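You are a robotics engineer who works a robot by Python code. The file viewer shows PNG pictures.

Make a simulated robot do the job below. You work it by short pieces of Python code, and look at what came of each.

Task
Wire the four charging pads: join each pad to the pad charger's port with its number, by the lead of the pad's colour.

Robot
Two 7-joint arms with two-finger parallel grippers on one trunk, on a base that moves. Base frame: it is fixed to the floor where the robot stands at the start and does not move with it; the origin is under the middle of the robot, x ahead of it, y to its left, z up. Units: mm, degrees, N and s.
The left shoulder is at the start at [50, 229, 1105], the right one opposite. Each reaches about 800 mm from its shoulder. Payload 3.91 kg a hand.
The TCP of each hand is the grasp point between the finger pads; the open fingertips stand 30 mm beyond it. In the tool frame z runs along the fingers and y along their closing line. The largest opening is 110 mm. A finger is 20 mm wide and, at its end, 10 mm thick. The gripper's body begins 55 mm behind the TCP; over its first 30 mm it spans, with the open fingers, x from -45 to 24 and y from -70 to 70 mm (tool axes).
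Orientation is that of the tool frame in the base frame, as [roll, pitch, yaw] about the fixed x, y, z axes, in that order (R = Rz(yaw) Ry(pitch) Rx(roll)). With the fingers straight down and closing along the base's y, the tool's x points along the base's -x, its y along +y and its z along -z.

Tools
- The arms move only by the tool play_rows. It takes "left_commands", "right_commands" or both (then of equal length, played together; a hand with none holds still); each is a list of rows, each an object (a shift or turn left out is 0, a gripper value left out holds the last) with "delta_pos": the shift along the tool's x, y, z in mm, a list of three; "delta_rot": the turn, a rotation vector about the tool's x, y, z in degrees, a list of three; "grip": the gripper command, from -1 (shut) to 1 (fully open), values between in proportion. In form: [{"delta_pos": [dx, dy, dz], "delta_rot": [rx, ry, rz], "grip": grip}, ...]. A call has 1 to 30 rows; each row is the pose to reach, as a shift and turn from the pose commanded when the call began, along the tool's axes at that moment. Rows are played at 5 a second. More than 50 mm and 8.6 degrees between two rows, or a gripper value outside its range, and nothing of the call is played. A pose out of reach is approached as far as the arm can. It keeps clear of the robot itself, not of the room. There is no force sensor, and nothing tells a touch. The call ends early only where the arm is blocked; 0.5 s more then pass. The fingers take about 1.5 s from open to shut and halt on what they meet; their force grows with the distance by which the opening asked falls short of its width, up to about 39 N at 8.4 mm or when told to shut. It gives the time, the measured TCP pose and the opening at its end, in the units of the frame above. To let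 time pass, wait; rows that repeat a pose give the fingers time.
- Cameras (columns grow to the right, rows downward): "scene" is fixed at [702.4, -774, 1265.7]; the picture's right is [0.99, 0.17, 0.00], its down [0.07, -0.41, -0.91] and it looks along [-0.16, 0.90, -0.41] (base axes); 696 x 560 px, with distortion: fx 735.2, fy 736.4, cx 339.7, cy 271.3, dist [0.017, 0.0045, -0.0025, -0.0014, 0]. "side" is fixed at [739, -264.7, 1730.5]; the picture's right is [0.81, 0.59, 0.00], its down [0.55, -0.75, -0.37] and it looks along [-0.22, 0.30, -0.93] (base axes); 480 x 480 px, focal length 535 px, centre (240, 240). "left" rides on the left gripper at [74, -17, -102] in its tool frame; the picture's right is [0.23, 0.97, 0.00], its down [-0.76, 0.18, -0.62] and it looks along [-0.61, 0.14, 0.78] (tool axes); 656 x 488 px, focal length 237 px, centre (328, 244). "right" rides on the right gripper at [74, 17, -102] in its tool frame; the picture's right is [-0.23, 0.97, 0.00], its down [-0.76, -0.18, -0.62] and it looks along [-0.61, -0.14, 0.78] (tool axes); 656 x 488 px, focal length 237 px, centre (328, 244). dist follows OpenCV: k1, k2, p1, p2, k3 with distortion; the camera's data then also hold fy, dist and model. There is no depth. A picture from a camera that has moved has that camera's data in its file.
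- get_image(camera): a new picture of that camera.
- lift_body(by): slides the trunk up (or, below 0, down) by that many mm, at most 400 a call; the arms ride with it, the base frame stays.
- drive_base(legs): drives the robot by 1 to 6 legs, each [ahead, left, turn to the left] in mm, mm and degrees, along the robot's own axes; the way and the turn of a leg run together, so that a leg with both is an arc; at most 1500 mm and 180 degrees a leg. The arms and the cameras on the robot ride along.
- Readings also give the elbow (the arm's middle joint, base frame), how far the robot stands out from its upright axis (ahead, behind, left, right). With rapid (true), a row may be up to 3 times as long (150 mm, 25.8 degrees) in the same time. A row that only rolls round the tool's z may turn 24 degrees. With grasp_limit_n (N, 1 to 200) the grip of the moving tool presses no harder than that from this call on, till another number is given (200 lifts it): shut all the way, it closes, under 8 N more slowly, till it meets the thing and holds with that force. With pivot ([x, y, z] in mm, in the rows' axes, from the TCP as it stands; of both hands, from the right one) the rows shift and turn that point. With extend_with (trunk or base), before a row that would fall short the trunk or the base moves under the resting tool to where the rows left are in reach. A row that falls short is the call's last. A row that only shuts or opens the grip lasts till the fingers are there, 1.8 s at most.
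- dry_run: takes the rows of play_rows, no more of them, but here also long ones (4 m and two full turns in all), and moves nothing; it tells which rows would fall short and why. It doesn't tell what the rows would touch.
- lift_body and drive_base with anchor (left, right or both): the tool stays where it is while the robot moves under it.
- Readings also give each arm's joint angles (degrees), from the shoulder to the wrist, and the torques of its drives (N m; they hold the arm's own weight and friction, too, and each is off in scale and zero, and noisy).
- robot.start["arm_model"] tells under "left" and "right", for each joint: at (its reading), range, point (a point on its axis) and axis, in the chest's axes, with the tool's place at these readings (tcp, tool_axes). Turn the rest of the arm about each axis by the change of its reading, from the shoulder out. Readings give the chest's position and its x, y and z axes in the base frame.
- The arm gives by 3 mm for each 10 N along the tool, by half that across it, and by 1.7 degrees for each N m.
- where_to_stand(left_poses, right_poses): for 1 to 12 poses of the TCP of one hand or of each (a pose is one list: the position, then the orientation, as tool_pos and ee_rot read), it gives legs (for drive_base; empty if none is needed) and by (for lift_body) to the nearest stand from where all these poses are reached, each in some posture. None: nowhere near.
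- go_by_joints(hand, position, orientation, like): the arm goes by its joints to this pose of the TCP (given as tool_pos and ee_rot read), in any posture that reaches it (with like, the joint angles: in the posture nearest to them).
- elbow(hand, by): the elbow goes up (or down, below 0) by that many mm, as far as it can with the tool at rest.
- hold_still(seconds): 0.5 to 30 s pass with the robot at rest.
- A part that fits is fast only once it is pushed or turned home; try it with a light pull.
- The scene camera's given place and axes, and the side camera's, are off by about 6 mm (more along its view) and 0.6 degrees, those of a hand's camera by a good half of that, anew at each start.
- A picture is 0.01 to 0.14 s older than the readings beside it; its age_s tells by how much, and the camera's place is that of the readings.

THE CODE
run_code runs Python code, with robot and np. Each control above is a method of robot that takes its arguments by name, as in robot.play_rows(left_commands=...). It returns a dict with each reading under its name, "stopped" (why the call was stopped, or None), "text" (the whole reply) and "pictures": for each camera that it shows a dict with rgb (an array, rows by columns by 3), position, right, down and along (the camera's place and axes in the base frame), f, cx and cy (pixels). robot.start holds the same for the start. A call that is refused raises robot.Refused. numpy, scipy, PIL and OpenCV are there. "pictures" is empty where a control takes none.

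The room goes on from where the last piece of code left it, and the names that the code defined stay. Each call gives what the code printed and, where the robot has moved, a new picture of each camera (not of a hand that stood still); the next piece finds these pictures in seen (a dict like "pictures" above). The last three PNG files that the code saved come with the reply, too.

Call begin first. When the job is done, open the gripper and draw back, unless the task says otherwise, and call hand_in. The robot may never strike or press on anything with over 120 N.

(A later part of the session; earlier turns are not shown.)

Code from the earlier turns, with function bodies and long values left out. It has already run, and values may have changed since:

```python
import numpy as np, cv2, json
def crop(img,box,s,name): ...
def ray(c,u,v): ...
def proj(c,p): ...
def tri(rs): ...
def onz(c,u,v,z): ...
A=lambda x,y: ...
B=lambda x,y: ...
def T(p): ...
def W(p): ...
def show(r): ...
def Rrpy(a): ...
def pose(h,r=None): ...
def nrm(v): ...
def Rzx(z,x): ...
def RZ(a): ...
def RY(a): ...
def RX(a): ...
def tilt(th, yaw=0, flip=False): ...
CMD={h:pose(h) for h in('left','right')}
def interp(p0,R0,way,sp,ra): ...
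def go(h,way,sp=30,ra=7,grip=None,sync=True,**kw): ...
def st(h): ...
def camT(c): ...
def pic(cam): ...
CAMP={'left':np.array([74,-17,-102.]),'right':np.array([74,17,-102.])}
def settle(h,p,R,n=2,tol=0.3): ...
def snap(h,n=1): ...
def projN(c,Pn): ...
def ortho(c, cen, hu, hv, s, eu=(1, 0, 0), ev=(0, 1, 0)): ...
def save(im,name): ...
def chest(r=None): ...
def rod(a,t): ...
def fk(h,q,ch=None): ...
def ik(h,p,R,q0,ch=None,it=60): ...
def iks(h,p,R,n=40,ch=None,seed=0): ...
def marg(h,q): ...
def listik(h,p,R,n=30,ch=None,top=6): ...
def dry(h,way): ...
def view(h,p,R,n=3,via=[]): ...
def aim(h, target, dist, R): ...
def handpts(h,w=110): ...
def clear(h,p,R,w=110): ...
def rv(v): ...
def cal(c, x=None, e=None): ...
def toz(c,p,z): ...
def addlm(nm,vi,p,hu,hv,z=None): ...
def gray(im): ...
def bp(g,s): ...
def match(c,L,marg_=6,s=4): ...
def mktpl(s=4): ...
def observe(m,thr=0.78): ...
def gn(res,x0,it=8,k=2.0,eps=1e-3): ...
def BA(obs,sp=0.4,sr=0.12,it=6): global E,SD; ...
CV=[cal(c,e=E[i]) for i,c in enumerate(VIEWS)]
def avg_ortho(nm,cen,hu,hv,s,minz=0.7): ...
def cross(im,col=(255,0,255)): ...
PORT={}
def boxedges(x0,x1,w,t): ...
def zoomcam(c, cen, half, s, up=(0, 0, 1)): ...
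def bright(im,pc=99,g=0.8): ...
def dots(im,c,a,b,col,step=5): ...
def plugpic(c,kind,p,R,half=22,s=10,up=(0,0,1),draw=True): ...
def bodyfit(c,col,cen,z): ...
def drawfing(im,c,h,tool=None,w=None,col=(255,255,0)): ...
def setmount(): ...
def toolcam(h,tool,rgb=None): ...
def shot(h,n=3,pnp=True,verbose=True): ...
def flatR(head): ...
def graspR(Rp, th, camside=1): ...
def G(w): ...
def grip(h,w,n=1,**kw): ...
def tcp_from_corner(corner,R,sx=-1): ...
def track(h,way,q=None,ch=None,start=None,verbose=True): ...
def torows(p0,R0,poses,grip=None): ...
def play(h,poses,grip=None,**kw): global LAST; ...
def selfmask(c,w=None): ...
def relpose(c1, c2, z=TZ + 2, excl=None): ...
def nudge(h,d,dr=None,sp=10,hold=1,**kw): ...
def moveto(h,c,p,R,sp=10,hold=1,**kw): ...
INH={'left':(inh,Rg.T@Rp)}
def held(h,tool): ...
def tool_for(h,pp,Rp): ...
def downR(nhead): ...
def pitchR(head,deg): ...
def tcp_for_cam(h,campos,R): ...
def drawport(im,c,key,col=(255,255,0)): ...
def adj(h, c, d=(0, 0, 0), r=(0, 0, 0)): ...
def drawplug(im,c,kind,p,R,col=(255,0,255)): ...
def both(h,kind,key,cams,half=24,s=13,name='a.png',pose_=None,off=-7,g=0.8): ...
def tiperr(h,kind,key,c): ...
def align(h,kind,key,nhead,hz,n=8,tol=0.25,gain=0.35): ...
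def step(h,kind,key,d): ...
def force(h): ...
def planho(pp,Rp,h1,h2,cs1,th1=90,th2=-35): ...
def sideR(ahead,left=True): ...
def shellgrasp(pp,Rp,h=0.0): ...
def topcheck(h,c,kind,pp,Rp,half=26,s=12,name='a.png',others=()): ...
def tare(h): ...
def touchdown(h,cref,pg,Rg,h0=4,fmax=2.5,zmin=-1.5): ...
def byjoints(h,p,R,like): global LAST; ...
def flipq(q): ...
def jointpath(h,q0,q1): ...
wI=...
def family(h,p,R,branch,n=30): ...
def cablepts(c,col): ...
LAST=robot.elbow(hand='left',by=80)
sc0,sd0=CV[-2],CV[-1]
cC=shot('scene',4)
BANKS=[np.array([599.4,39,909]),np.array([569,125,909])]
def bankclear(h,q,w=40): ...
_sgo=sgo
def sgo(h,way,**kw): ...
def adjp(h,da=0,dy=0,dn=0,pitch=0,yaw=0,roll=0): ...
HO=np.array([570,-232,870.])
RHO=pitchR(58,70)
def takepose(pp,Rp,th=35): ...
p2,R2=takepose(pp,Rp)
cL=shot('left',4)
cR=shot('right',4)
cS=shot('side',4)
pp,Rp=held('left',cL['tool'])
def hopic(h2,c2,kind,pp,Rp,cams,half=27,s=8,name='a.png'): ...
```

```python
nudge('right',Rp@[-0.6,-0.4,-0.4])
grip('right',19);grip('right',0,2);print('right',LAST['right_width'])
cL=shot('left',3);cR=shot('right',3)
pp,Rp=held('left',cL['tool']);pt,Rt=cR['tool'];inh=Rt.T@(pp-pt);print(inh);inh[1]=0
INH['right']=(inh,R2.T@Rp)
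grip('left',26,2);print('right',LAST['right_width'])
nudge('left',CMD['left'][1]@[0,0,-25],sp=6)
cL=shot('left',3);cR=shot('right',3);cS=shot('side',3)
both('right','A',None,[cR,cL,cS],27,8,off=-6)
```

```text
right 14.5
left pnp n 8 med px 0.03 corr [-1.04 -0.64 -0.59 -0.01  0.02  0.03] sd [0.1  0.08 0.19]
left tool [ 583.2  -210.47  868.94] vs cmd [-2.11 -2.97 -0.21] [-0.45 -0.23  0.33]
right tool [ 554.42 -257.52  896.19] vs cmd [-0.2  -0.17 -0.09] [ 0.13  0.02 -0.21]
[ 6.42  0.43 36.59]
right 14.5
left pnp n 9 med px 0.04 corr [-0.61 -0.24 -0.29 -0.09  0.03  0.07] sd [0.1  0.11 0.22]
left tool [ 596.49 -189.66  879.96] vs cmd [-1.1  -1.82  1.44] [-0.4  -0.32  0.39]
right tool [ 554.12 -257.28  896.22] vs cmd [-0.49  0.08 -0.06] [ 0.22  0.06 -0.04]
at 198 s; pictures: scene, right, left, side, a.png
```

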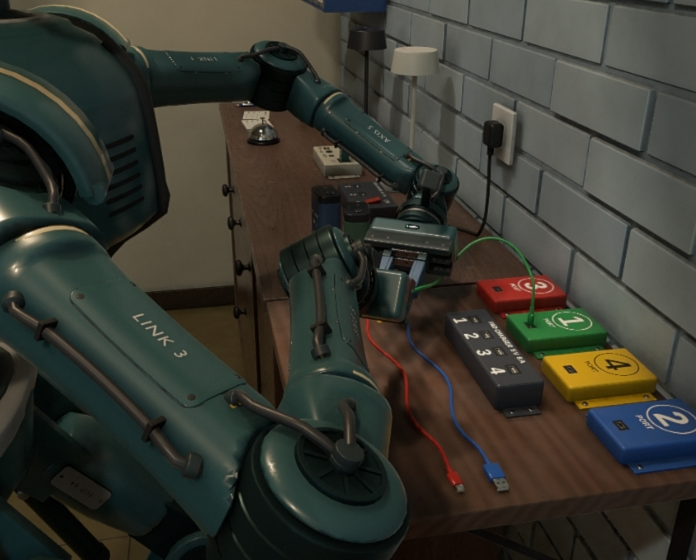

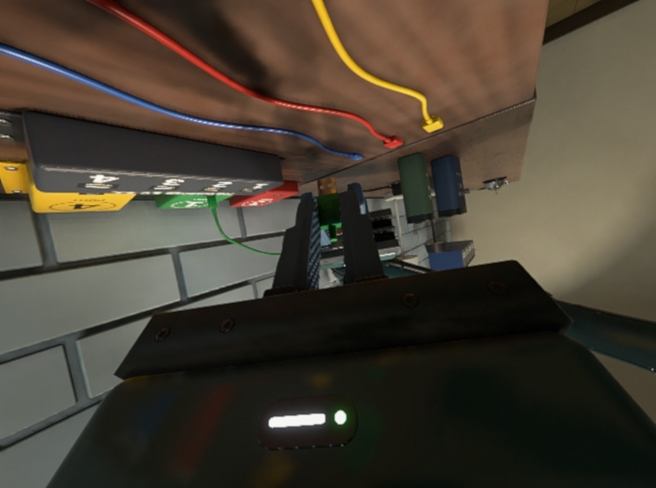

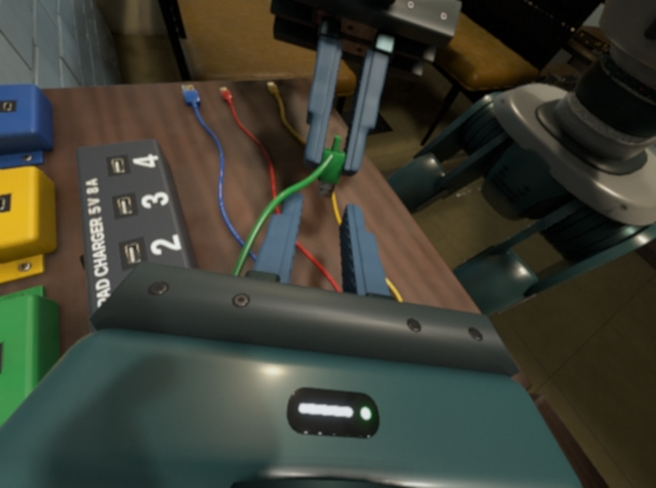

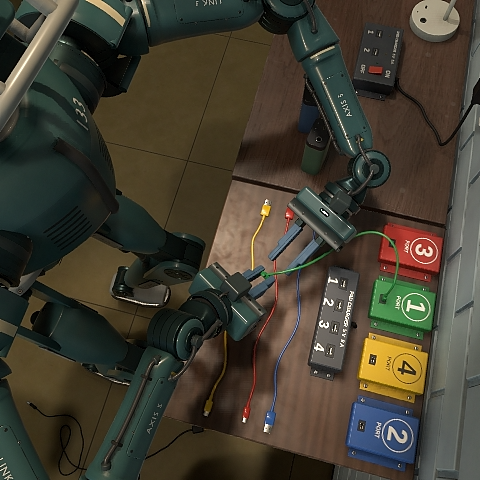

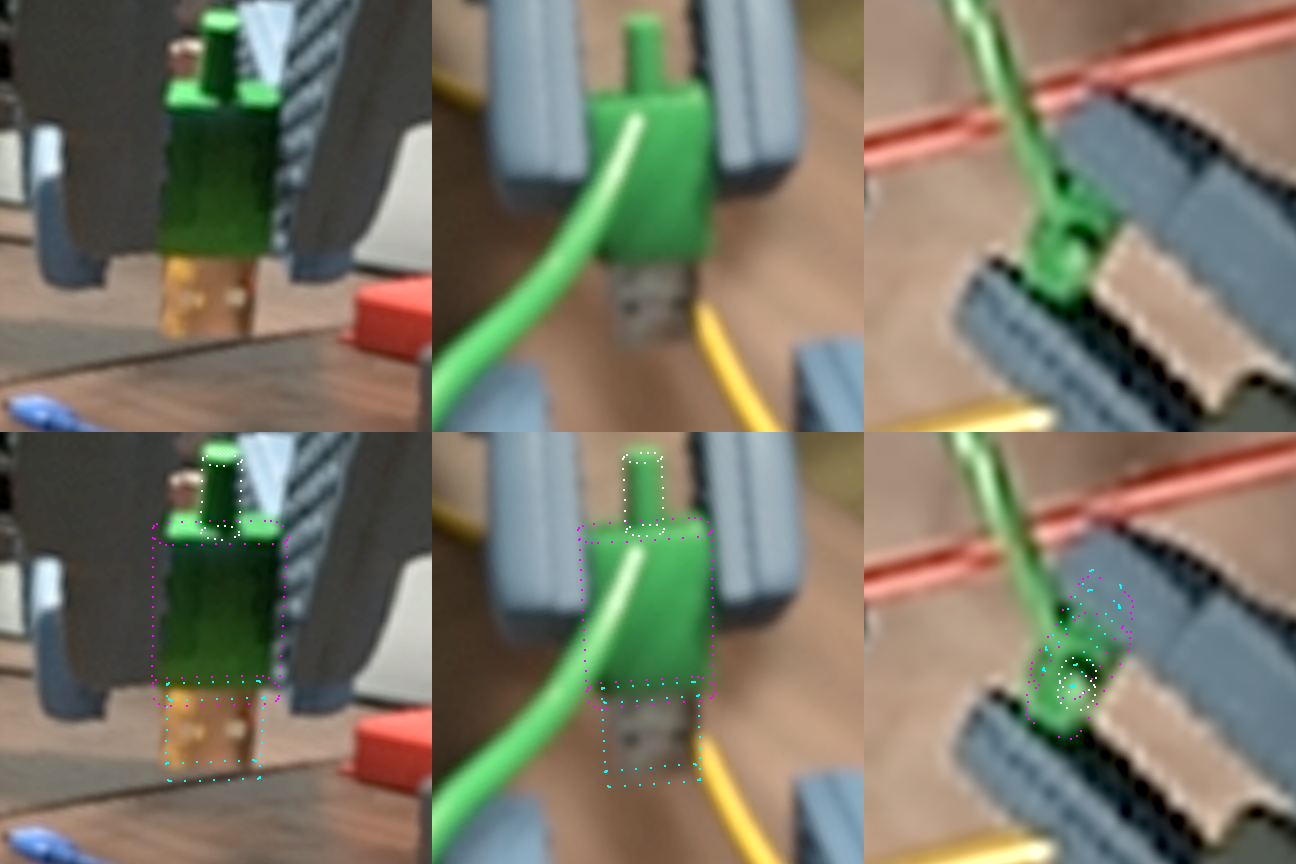

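```python
RL=CMD['left'][1];print(RL[:,1])
p0=CMD['left'][0]
sgo('left',[(p0+[-25,25,10],RL),(p0+[-40,60,60],RL)],sp=10,sync=False);st('left')
def handcloud(h,tool,w):
    p,R=tool;pts=[]
    for s in(-1,1):
        for z in np.linspace(-50,25,6): pts.append([0,s*(w/2+6),z,12])
    for y in np.linspace(-55,55,6):
        for z in(-70,-90): pts.append([0,y,z,27])
    pts+=[[-28,0,-78,25],[*CAMP[h],26],[50,CAMP[h][1],-125,15],[0,0,-135,45],[0,0,-190,50]]
    a=np.array(pts,float);return p+a[:,:3]@R.T,a[:,3]
def handgap(tL,tR,wL=20,wR=20):
    a,ra=handcloud('left',tL,wL);b,rb=handcloud('right',tR,wR)
    return (np.linalg.norm(a[:,None]-b[None],axis=2)-ra[:,None]-rb[None]).min()
tI=tool_for('right',PORT['1'],downR(0))
for cam,th,hd in[([690,-50,965],62,-90),([700,-45,960],68,-90),([690,-40,950],70,-85),([680,-30,980],60,-85)]:
    R=tilt(th,hd,True);p=tcp_for_cam('left',cam,R);q,m=track('left',[(p,R)],verbose=False)
    print(cam,'tcp',p,'px',projN(toolcam('left',(p,R)),PORT['1']),clear('left',p,R,60),'gap %.0f'%handgap((p,R),tI,60,15),'bank %.0f'%bankclear('left',q),q.round(0))
```

```text
[-0.85  0.53 -0.  ]
left p [ 557.32 -129.3   938.8 ] err [-0.28 -1.47  0.29] rot err [-0.22 -0.35  0.42] w 26.4 q [95.5, 49.1, -115.1, 96.8, -14.8, 68.4, -105.5] elb [ 445.42  209.6  1120.  ]
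[690, -50, 965] tcp [ 676.14 -106.75  845.12] px [304.32 124.44] wall 126, low(body) z 831, low(tips) z 822 gap 40 bank 7 [  86.   46. -116.   82.  -11.   46. -105.]
[700, -45, 960] tcp [ 686.14 -113.97  846.71] px [313.7  147.13] wall 116, low(body) z 826, low(tips) z 826 gap 34 bank 3 [  81.   45. -112.   77.   -6.   50. -110.]
[690, -40, 950] tcp [ 682.54 -113.81  839.18] px [320.07 142.88] wall 124, low(body) z 816, low(tips) z 820 gap 38 bank -16 [  78.   47. -110.   81.   -3.   44. -112.]
[680, -30, 980] tcp [670.77 -83.54 858.21] px [313.82 113.02] wall 135, low(body) z 847, low(tips) z 835 gap 50 bank 2 [  90.   52. -118.   89.  -14.   42. -100.]
at 201 s; pictures: scene, left, side
```

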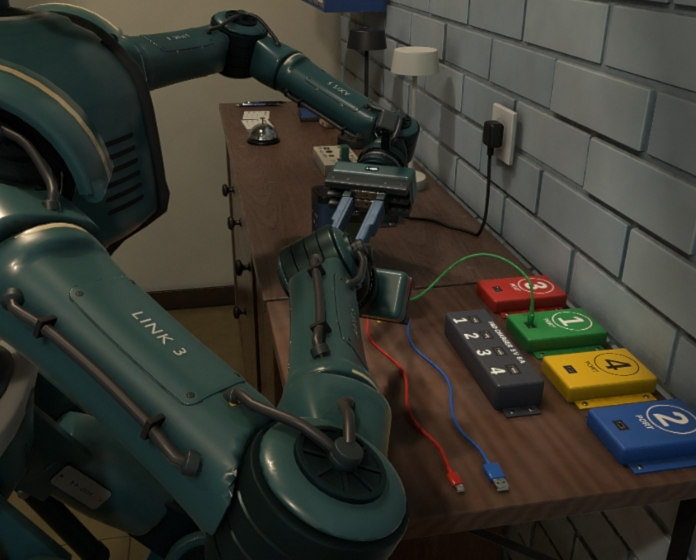

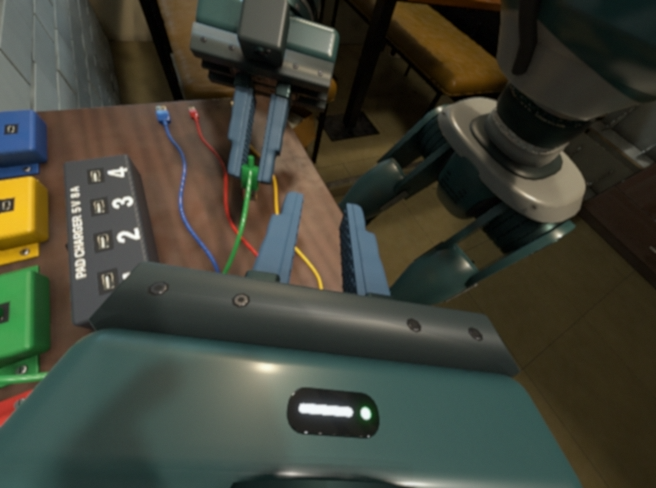

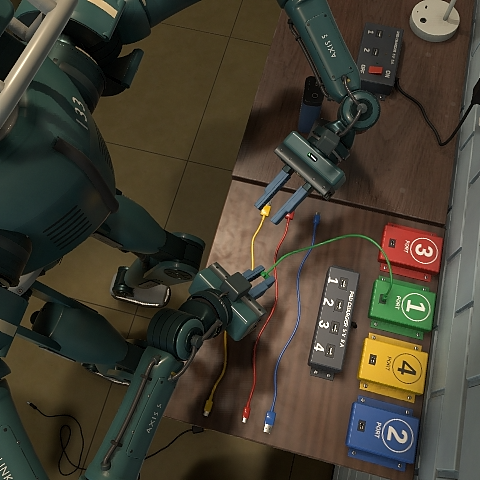

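```python
PM=np.array([625,-245,925.]);tM=tool_for('right',PM,downR(0))
R=tilt(60,-90,True);p=tcp_for_cam('left',[635,-100,1025],R)
print(handgap((p,R),tM,26,15),projN(toolcam('left',(p,R)),PM))
sgo('left',(p+[-20,30,40],R),sp=15,sync=False)
wI=[tool_for('right',[600,-245,905],downR(35)),tM];track('right',wI)
sgo('right',wI,sp=10,ra=4,sync=False);st('right')
sgo('left',(p,R),sp=12,sync=False);st('left')
cL=shot('left',5);cR=shot('right',5);cC=shot('scene',5)
both('right','A',None,[cR,cL,cC],24,9,off=-7)
```

```text
52.24297560814334 [339.08  88.45]
   [ 74.  31. -76. 126.  53. -83.  55.] e 0.0 elbow [ 487. -610. 1031.]
   [  77.   16.  -76.  116.   47. -106.   87.] e 0.0 elbow [ 518. -536. 1040.]
  worst (8.868406213205589, array([  77.,   16.,  -76.,  116.,   47., -106.,   87.]))
right p [ 609.42 -245.66  959.5 ] err [ 0.14 -0.63  0.84] rot err [ 0.15 -0.11 -0.37] w 14.5 q [79.0, 16.5, -77.4, 116.2, 48.5, -104.9, 88.7] elb [ 519.46 -535.19 1051.  ]
left p [ 620.7  -153.65  903.2 ] err [-0.44 -1.12 -0.01] rot err [-0.4   0.05 -0.19] w 26.4 q [97.6, 50.2, -119.5, 103.4, -18.5, 33.8, -89.6] elb [ 436.69  217.26 1120.6 ]
left pnp n 18 med px 0.02 corr [-0.17 -0.29  0.18 -0.06  0.01  0.04] sd [0.05 0.06 0.08]
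left tool [ 620.26 -154.26  903.56] vs cmd [-0.88 -1.73  0.35] [-0.31  0.08 -0.15]
right pnp n 9 med px 0.04 corr [-0.07 -0.47  0.82 -0.01 -0.01 -0.  ] sd [0.12 0.1  0.13]
right tool [ 609.13 -245.56  959.69] vs cmd [-0.15 -0.53  1.03] [ 0.1   0.05 -0.17]
at 208 s; pictures: scene, right, left, side, a.png
```

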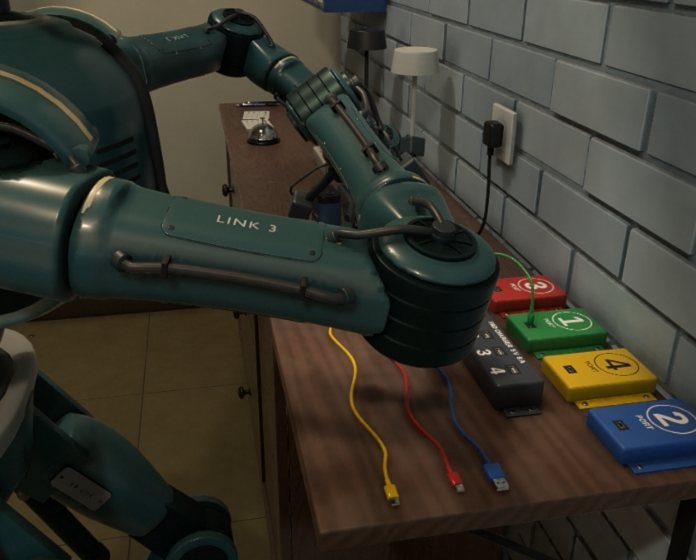

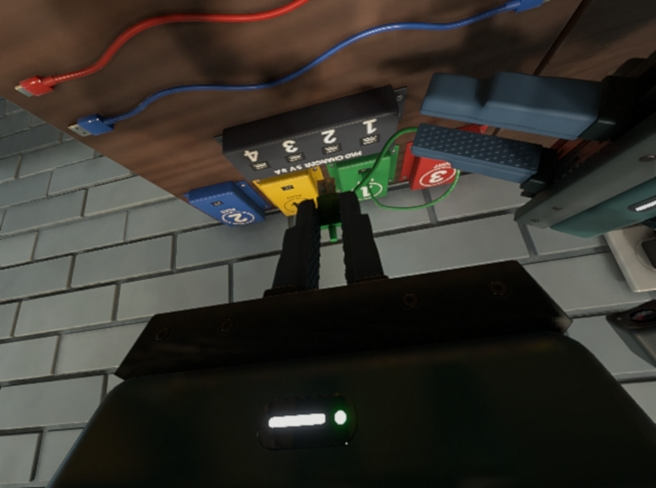

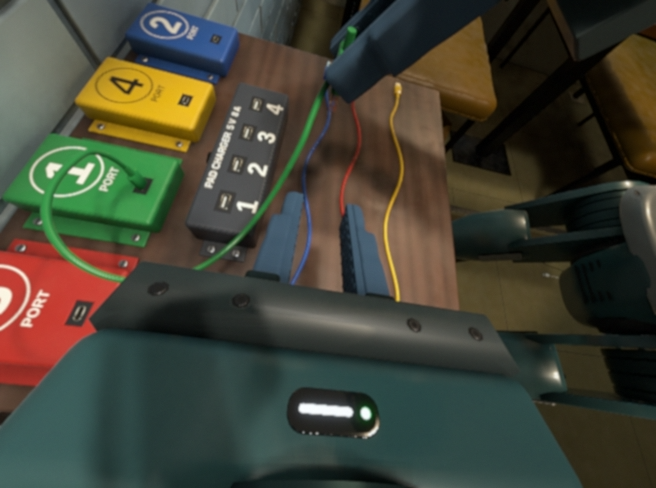

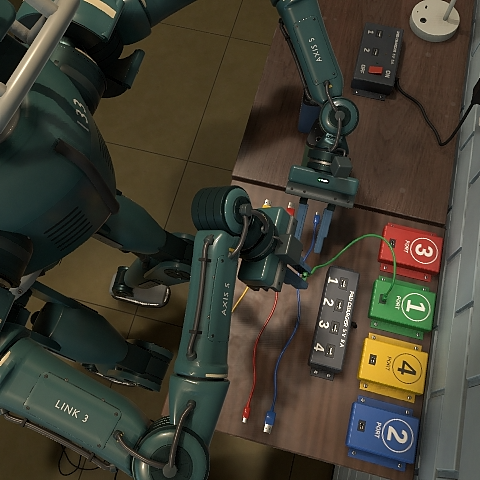

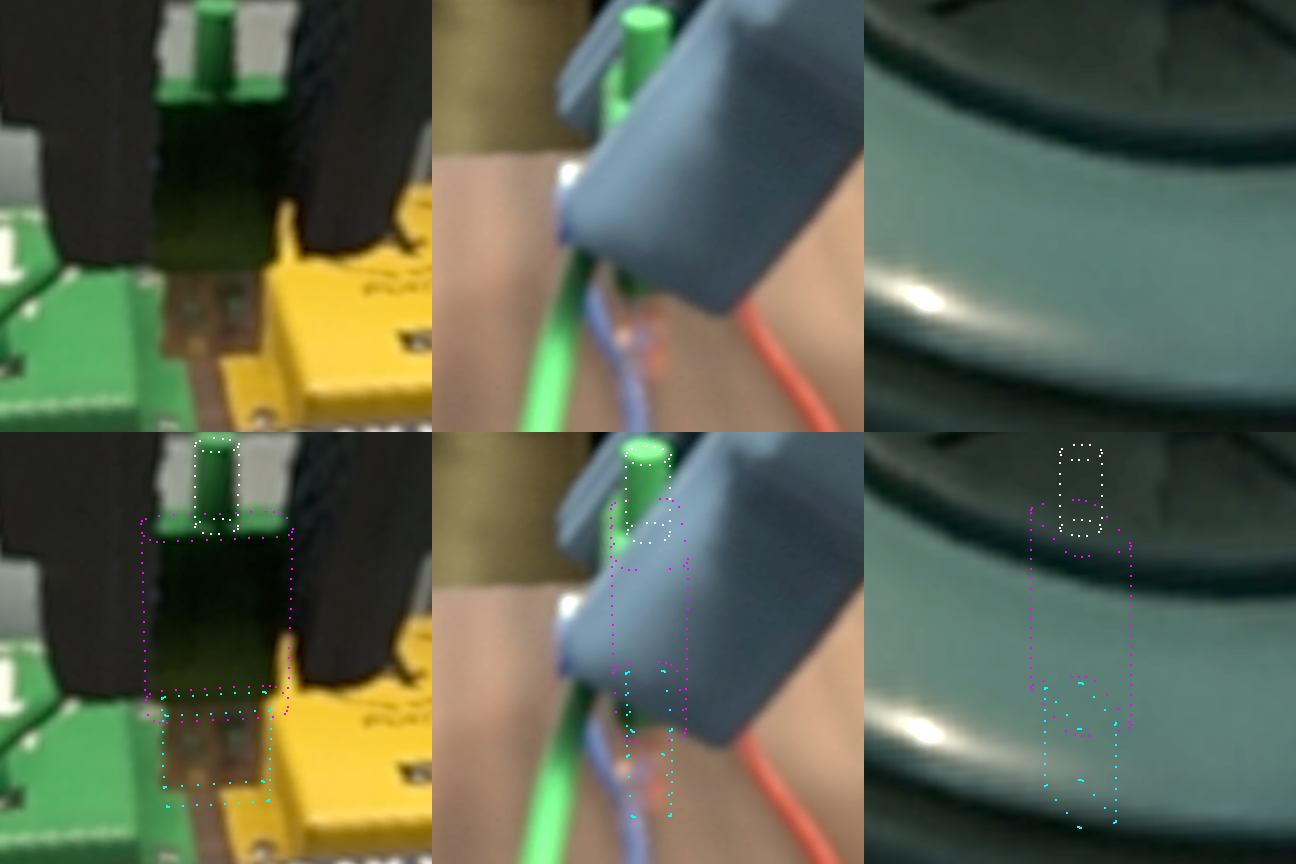

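```python
adjp('right',da=-0.9)
tM=tool_for('right',[678,-225,905],downR(0));pL=CMD['left'][0]+[25,0,8]
print(handgap((pL,CMD['left'][1]),tM,26,15))
sgo('left',(pL,CMD['left'][1]),sp=10,sync=False)
sgo('right',tM,sp=10,sync=False)
cL=shot('left',6);cR=shot('right',6)
both('right','A',None,[cR,cL],24,13,off=-7,g=0.7)
```

```text
19.233765325558906
left pnp n 13 med px 0.04 corr [-0.34 -0.81  0.5   0.02 -0.05  0.02] sd [0.07 0.09 0.14]
left tool [ 643.49 -154.06  912.13] vs cmd [-2.65 -1.53  0.92] [-0.27  0.03 -0.14]
right pnp n 12 med px 0.03 corr [ 0.67 -0.19  0.34 -0.08  0.01  0.05] sd [0.1  0.07 0.1 ]
right tool [ 662.21 -226.3   937.13] vs cmd [-0.07 -1.27 -0.62] [ 0.06  0.13 -0.16]
at 211 s; pictures: scene, right, left, side, a.png
```

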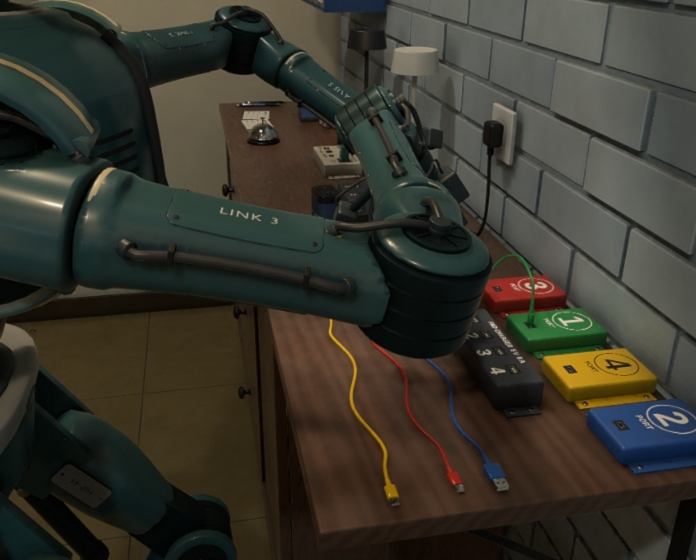

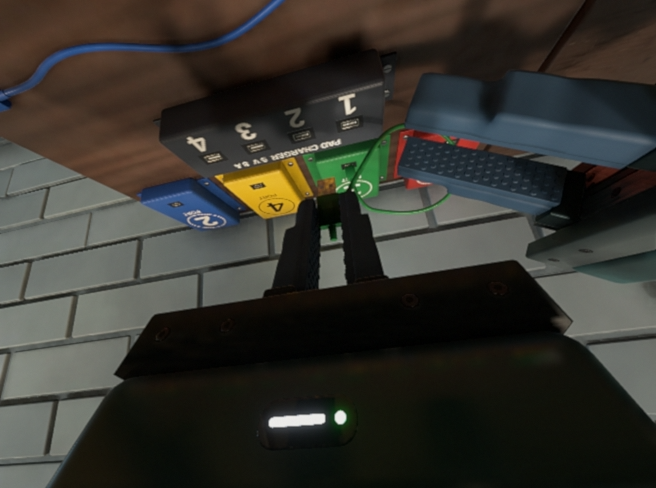

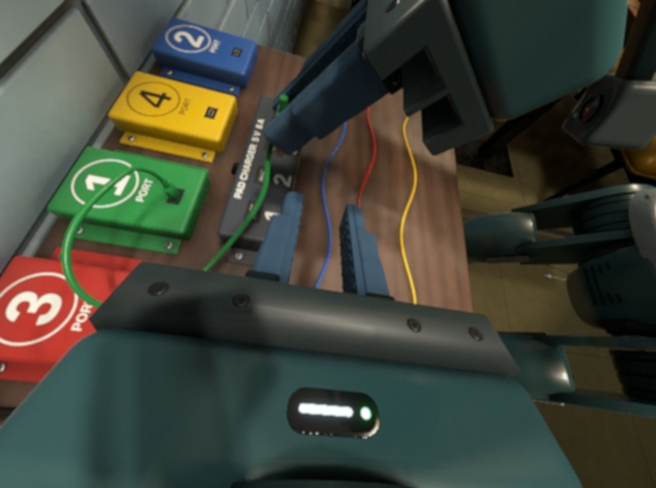

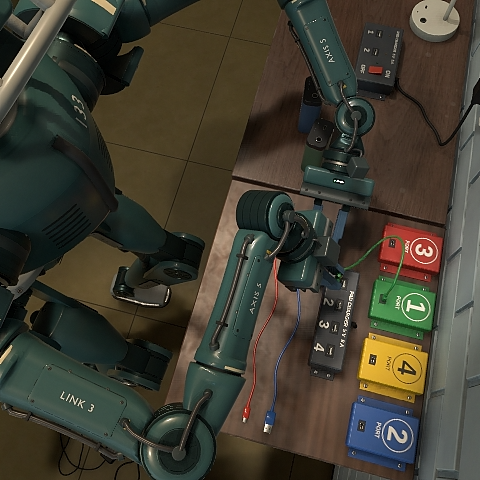

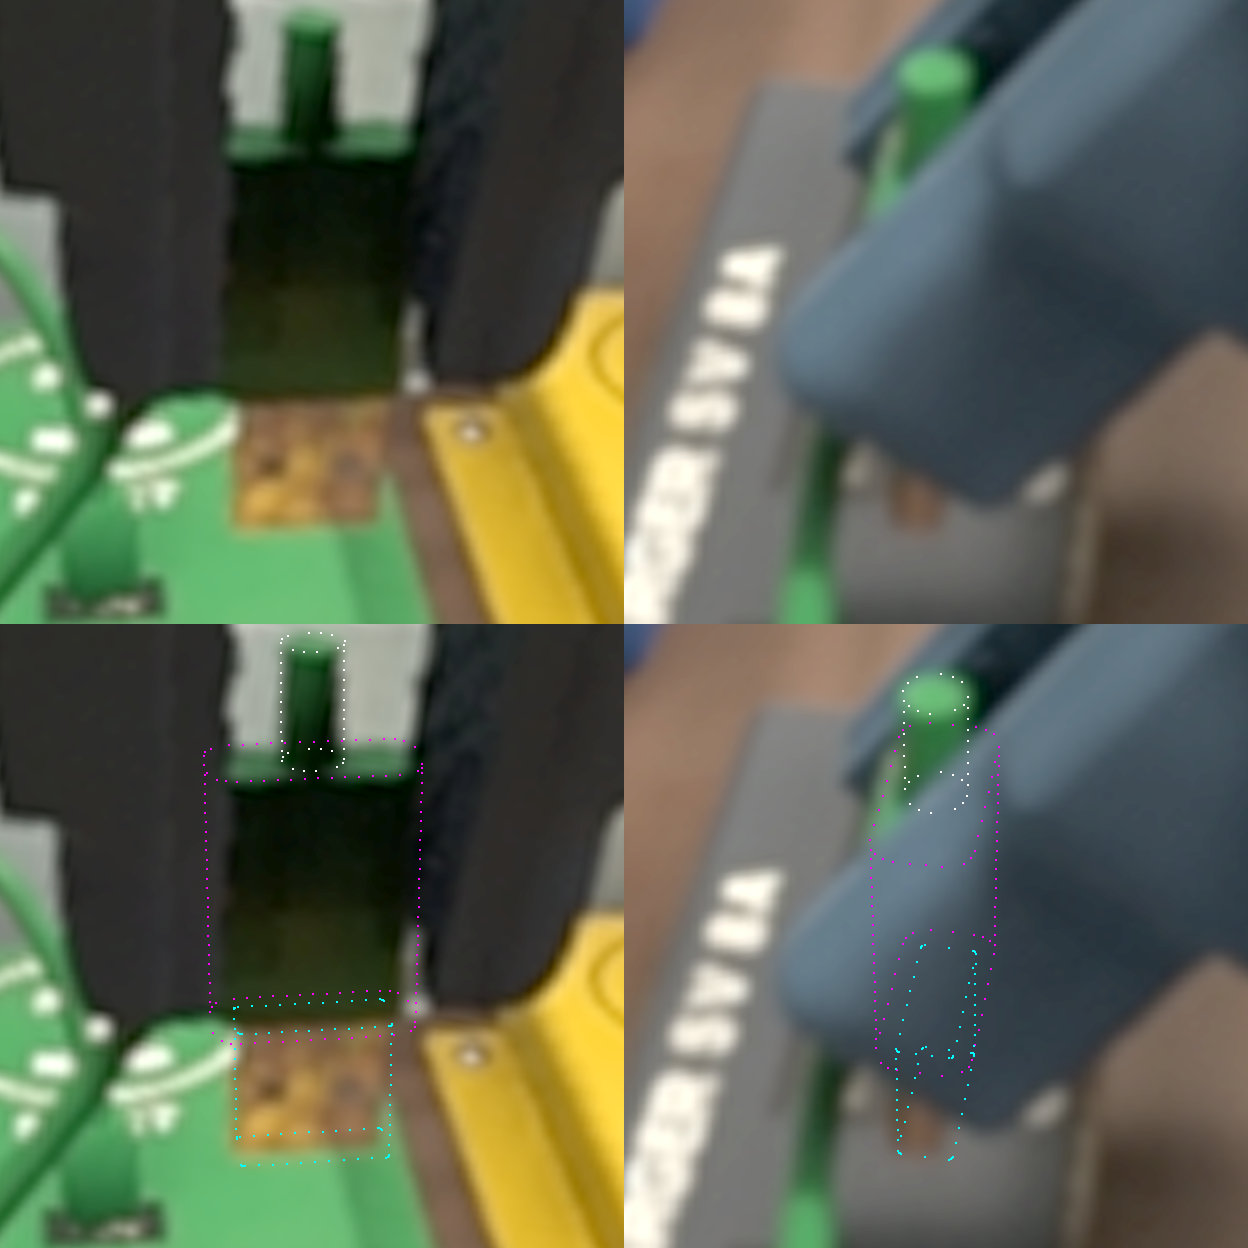

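```python
adjp('right',da=-0.3,dy=0.4,dn=0.5,pitch=-1,yaw=0.5)
RL=CMD['left'][1];p0=CMD['left'][0]
sgo('left',(p0+[0,65,60],RL),sp=12,sync=False)
sgo('right',[tool_for('right',PORT['1']+[-5,-3,45],downR(0)),tool_for('right',PORT['1']+[0,0,12+8],downR(0))],sp=8,sync=False);st('right')
cR=shot('right',5);cL=shot('left',5);cS=shot('side',4)
both('right','A','1',[cR,cL,cS],24,9,off=-3,g=0.7)
```

```text
right p [ 683.64 -203.88  887.2 ] err [ 0.74 -1.23  0.06] rot err [0.15 0.29 0.18] w 14.5 q [73.9, 9.0, -84.0, 93.3, 40.8, -89.4, 81.0] elb [ 521.09 -498.19 1027.5 ]
right pnp n 14 med px 0.03 corr [-0.07 -0.57 -0.04 -0.   -0.06  0.  ] sd [0.05 0.04 0.05]
right tool [ 683.14 -203.87  886.64] vs cmd [ 0.25 -1.22 -0.49] [0.16 0.18 0.26]
left pnp n 5 med px 0.03 corr [-0.01 -0.27  0.23 -0.05 -0.05 -0.03] sd [0.24 0.16 0.29]
left tool [644.43 -88.9  970.35] vs cmd [-1.71 -1.37 -0.86] [-0.33  0.04 -0.18]
tip - port [ 0.1  -1.02  7.46] axis [-0.003, 0.003, -1.0] n [1.0, 0.004, -0.003]
at 215 s; pictures: scene, right, left, side, a.png
```

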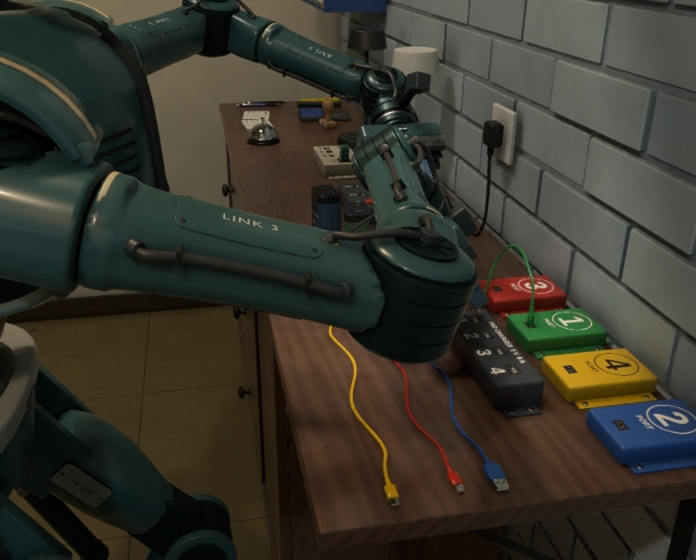

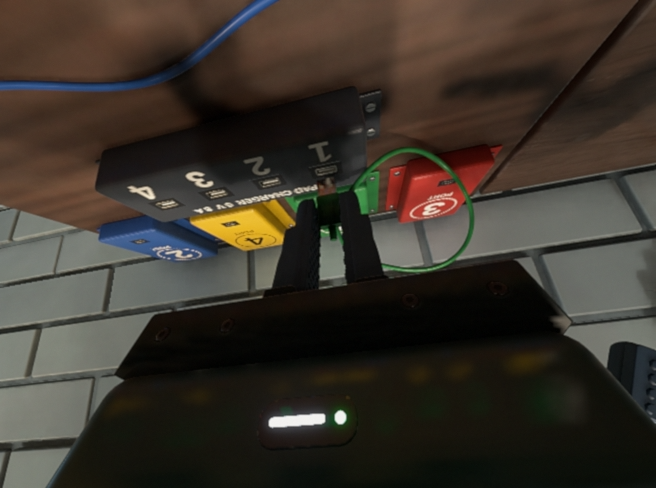

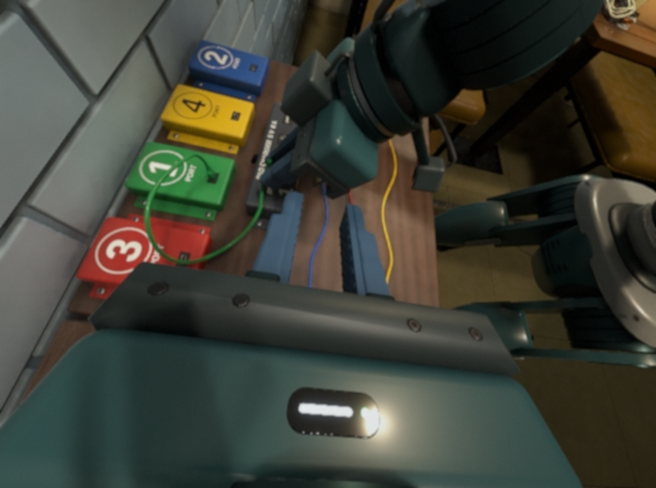

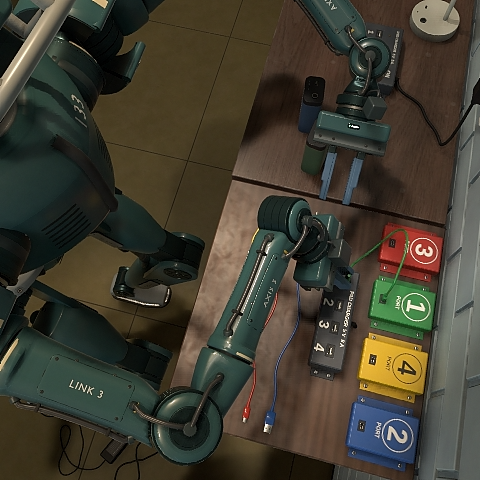

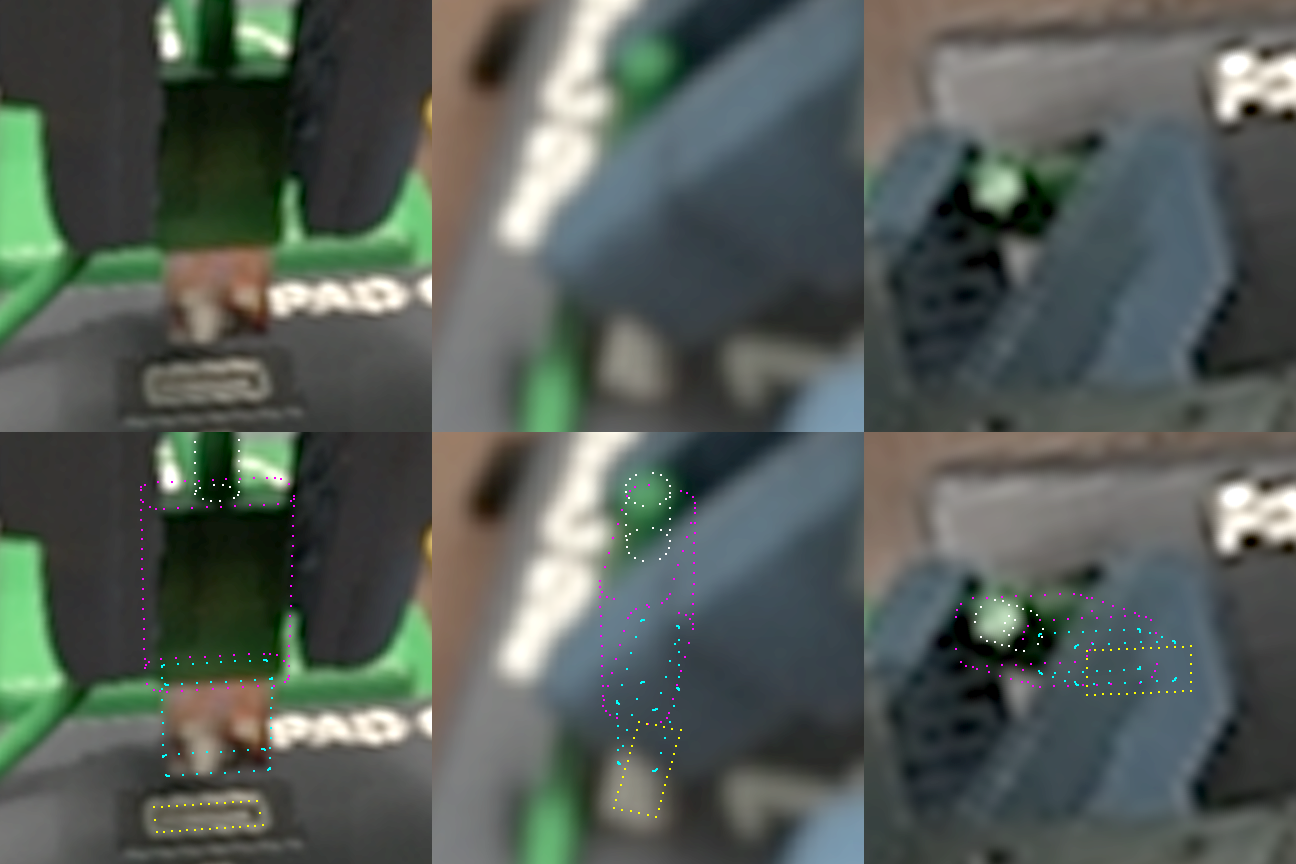

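```python
nudge('right',[0,0.6,-5.5],sp=3)
cR=align('right','A','1',0,1.5);tare('right')
def press(h,kind,key,zstop,fstop,dz=1.0,n=14,gain=0.0):
    e=np.zeros(3)
    for i in range(n):
        c,e=step(h,kind,key,[-gain*e[0],-gain*e[1],-dz])
        if force(h)[2]>fstop or e[2]<zstop: break
    return c,e
cR,e=press('right','A','1',-3,6,1.0,8)
cR=shot('right',5,verbose=False);cL=shot('left',5,verbose=False)
both('right','A','1',[cR,cL],24,12,off=-3,g=0.7)
```

```text
tip-port [0.03 0.21 0.98] ang [-0.15 -0.18 -0.22] nlm 12 cmd [0.  0.6 1. ]
cmd [-0. -0. -1.] tip-port [-0.02  0.17  1.02] lag [ 0.13 -0.6  -0.43] nlm 12 w 14.5 F [ 0.2  0.4 -0.3]
cmd [ 0. -0. -1.] tip-port [ 0.14 -0.01  0.17] lag [ 0.25 -0.79 -0.29] nlm 12 w 14.5 F [-0.4  0.   0.4]
cmd [-0.  0. -1.] tip-port [ 0.11 -0.   -0.84] lag [ 0.23 -0.79 -0.29] nlm 11 w 14.5 F [-0.6 -0.   0.6]
cmd [-0.  0. -1.] tip-port [ 0.06  0.14 -0.84] lag [ 0.18 -0.68  0.7 ] nlm 11 w 14.5 F [ 0.5  0.8 -0.3]
cmd [-0. -0. -1.] tip-port [-0.11  0.2  -1.39] lag [-0.   -0.61  1.15] nlm 12 w 14.5 F [-0.1  0.7  0.7]
cmd [ 0. -0. -1.] tip-port [-0.16  0.21 -1.64] lag [-0.09 -0.59  1.89] nlm 12 w 14.5 F [0.  0.3 1.4]
cmd [ 0. -0. -1.] tip-port [-0.16  0.23 -2.38] lag [-0.17 -0.57  2.12] nlm 11 w 14.5 F [0.2 0.1 2.8]
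cmd [ 0. -0. -1.] tip-port [-0.13  0.24 -2.78] lag [-0.17 -0.55  2.71] nlm 11 w 14.5 F [0.4 0.  3.3]
tip - port [-0.13  0.2  -2.78] axis [0.001, 0.003, -1.0] n [1.0, 0.004, 0.001]
at 220 s; pictures: scene, right, side, a.png
```

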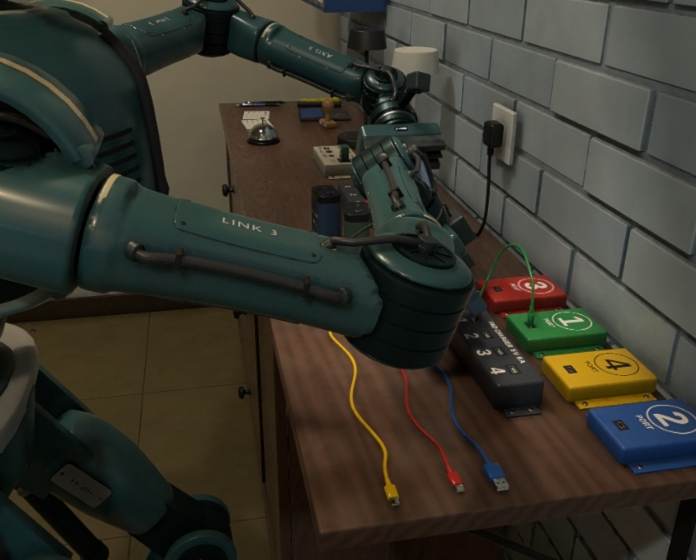

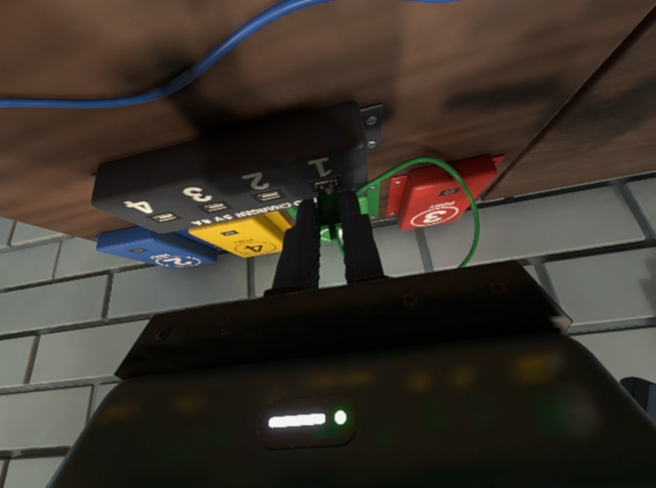

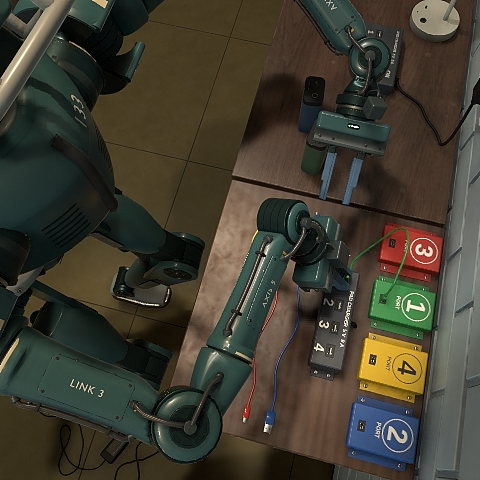

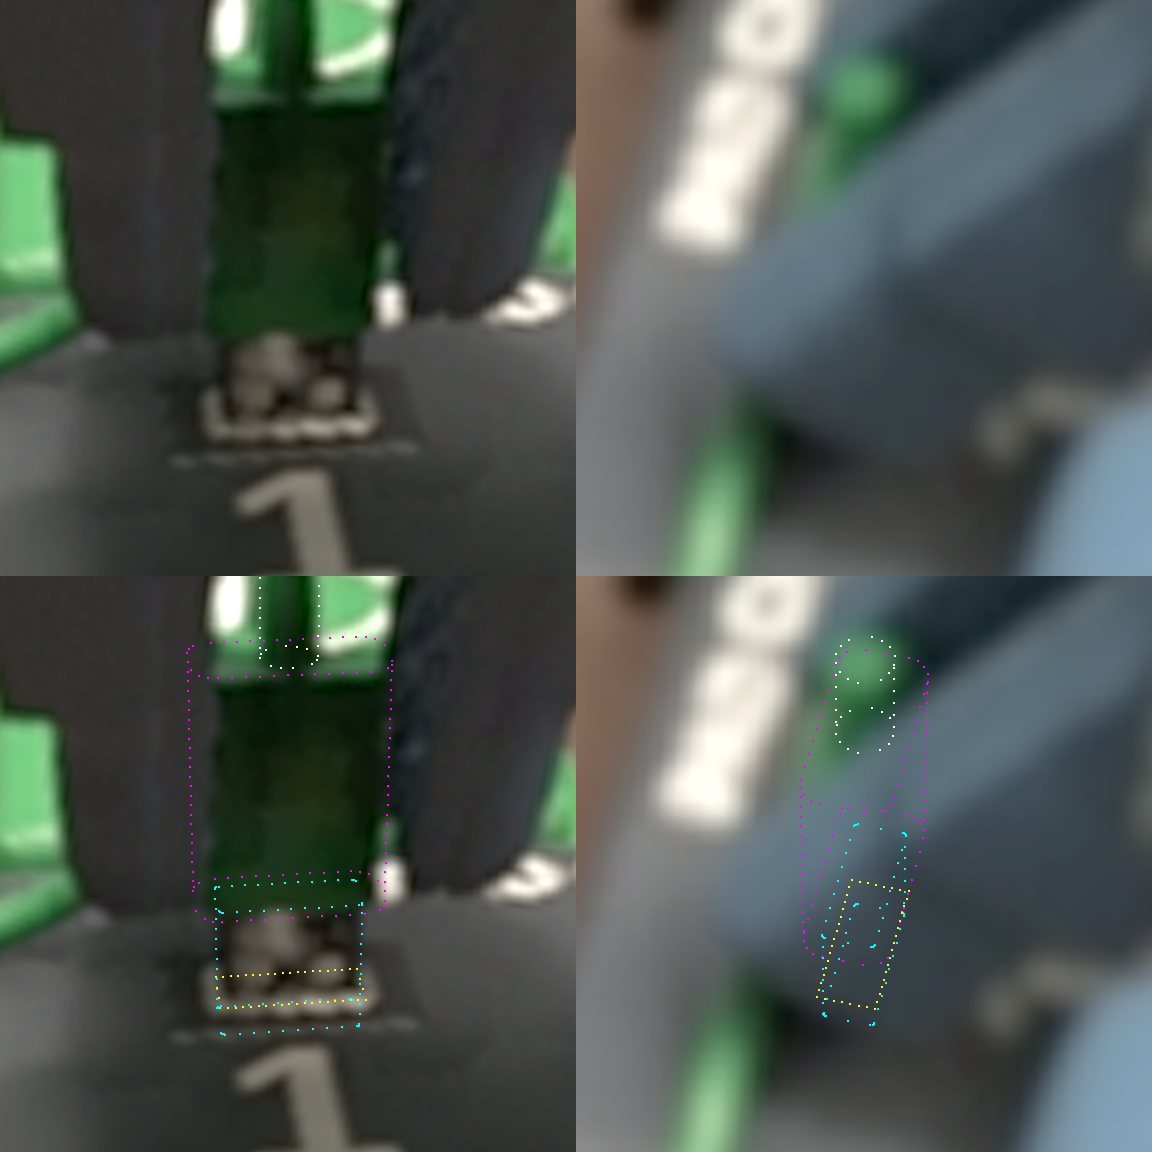

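```python
cR,e=press('right','A','1',-12.6,19,1.6,16)
cR=shot('right',5,verbose=False)
both('right','A','1',[cR],24,12,off=-3,g=0.7)
```

```text
cmd [-0.  -0.  -1.6] tip-port [-0.08  0.2  -3.51] lag [-0.17 -0.58  3.56] nlm 11 w 14.5 F [-0.8 -0.8  5.7]
cmd [ 0.  -0.  -1.6] tip-port [-0.19  0.25 -5.26] lag [-0.27 -0.55  3.41] nlm 11 w 14.5 F [-1.1 -0.9  6.2]
cmd [ 0.  -0.  -1.6] tip-port [-0.09  0.21 -6.21] lag [-0.34 -0.59  4.  ] nlm 9 w 14.5 F [-0.2 -0.8  7.5]
cmd [ 0.  -0.  -1.6] tip-port [-0.08  0.22 -6.72] lag [-0.4  -0.57  5.06] nlm 11 w 14.5 F [-0.6 -1.3  9.6]
cmd [ 0.  -0.  -1.6] tip-port [-0.1   0.22 -6.93] lag [-0.46 -0.58  6.45] nlm 9 w 14.5 F [-0.8 -1.5 10.4]
cmd [ 0.  -0.  -1.6] tip-port [-0.14  0.24 -7.63] lag [-0.63 -0.55  7.3 ] nlm 10 w 14.5 F [-1.1 -1.8 12.8]
cmd [ 0.  -0.  -1.6] tip-port [-0.1   0.24 -7.92] lag [-0.62 -0.54  8.59] nlm 9 w 14.5 F [-0.9 -2.  13.5]
cmd [ 0.  -0.  -1.6] tip-port [ -0.11   0.26 -11.47] lag [-0.53 -0.54  6.68] nlm 8 w 14.5 F [-1.5 -2.2 11.8]
cmd [ 0.  -0.  -1.6] tip-port [ -0.05   0.25 -11.93] lag [-0.48 -0.56  7.81] nlm 9 w 14.5 F [-0.8 -1.8 11.7]
cmd [ 0.  -0.  -1.6] tip-port [ -0.03   0.25 -12.  ] lag [-0.56 -0.55  9.32] nlm 8 w 14.5 F [-0.9 -2.  13.8]
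cmd [ 0.  -0.  -1.6] tip-port [ -0.02   0.23 -12.03] lag [-0.69 -0.59 10.83] nlm 8 w 14.5 F [-1.4 -2.6 17.3]
cmd [ 0.  -0.  -1.6] tip-port [  0.04   0.26 -12.13] lag [-0.82 -0.48 12.26] nlm 8 w 14.5 F [-2.1 -3.1 21.6]
tip - port [  0.04   0.26 -12.13] axis [0.019, 0.002, -1.0] n [1.0, 0.003, 0.019]
at 226 s; pictures: scene, right, side, a.png
```

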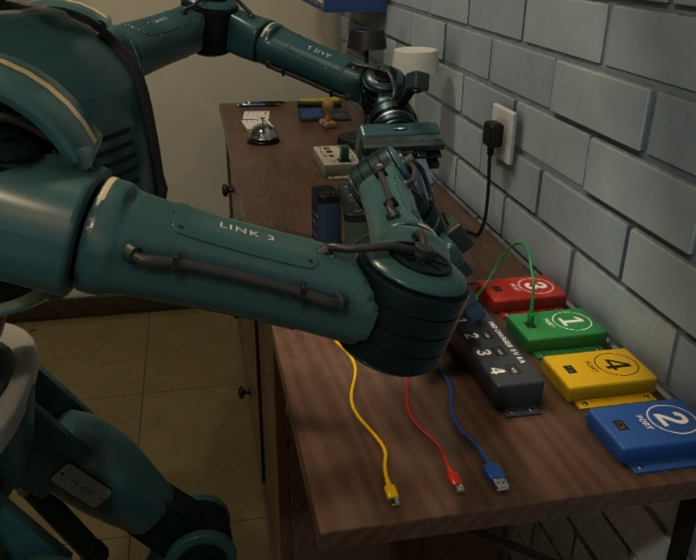

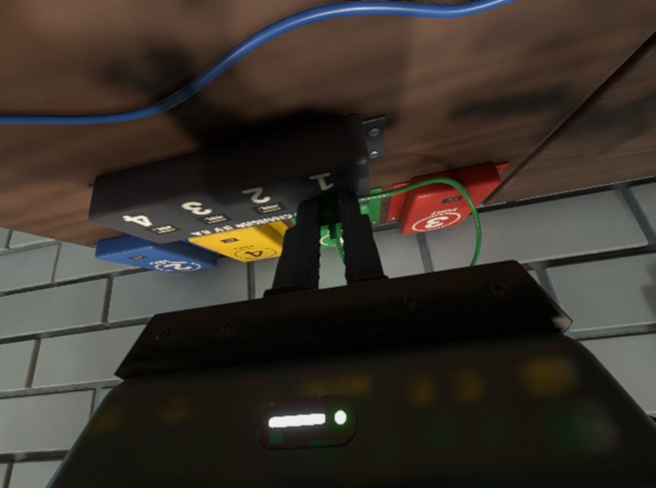

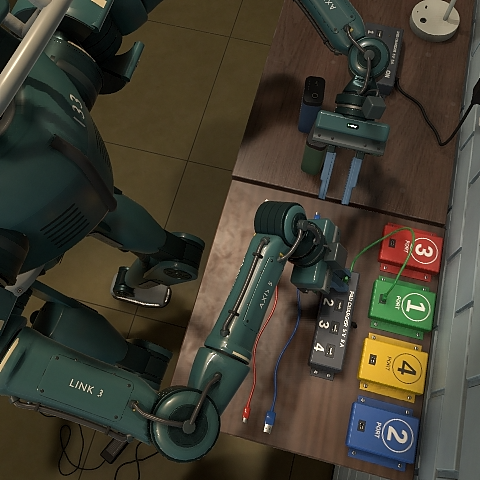

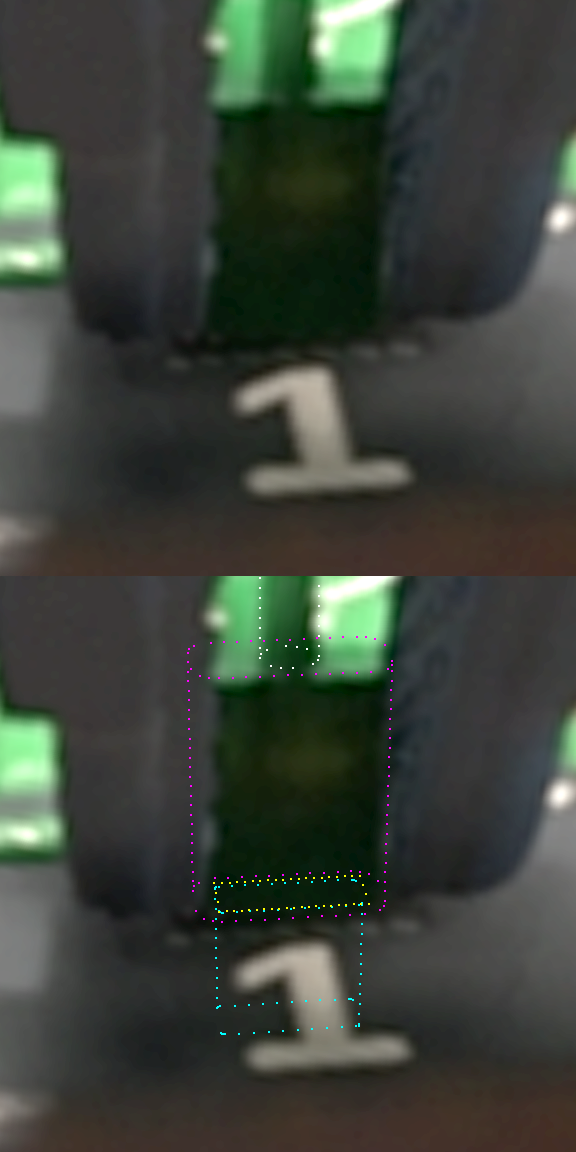

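```python
def finish(h,kind,key,wopen,back=70,lag0=0.0):
    c=shot(h,2,verbose=False);lag=(c['tool'][0]-CMD[h][0])[2]-lag0
    step(h,kind,key,[0,0,lag*0.6]);c,e=step(h,kind,key,[0,0,lag*0.4])
    c,e2=step(h,kind,key,[0,0,2.2]);print('moved under pull',e2[2]-e[2])
    if e2[2]-e[2]>0.4: print('NOT FAST');return
    nudge(h,[0,0,-2.0]);grip(h,wopen,2)
    nudge(h,CMD[h][1]@[0,0,-20],sp=5);nudge(h,CMD[h][1]@[0,0,20-back],sp=10)
finish('right','A','1',26,lag0=-0.3)
cR=shot('right',4);crop(cR['rgb'][::-1,::-1].copy(),(100,230,500,488),3,'a.png')
```

```text
cmd [0.   0.   7.53] tip-port [ -0.07   0.21 -12.08] lag [-0.51 -0.53  4.93] nlm 8 w 14.5 F [2.2 0.8 6.7]
cmd [0.   0.   5.02] tip-port [ -0.18   0.26 -12.04] lag [-0.33 -0.51  0.05] nlm 7 w 14.5 F [ 5.1  3.1 -3. ]
cmd [0.  0.  2.2] tip-port [ -0.17   0.22 -12.  ] lag [ 0.03 -0.57 -1.99] nlm 8 w 14.5 F [ 3.   3.5 -5.8]
moved under pull 0.043925852365418905
right pnp n 11 med px 0.02 corr [-0.36  0.04  0.13 -0.04  0.02  0.05] sd [0.09 0.07 0.09]
right tool [ 643.86 -203.79  925.8 ] vs cmd [ 0.1  -2.16  0.57] [ 0.19  0.12 -0.21]
at 232 s; pictures: scene, right, side, a.png
```

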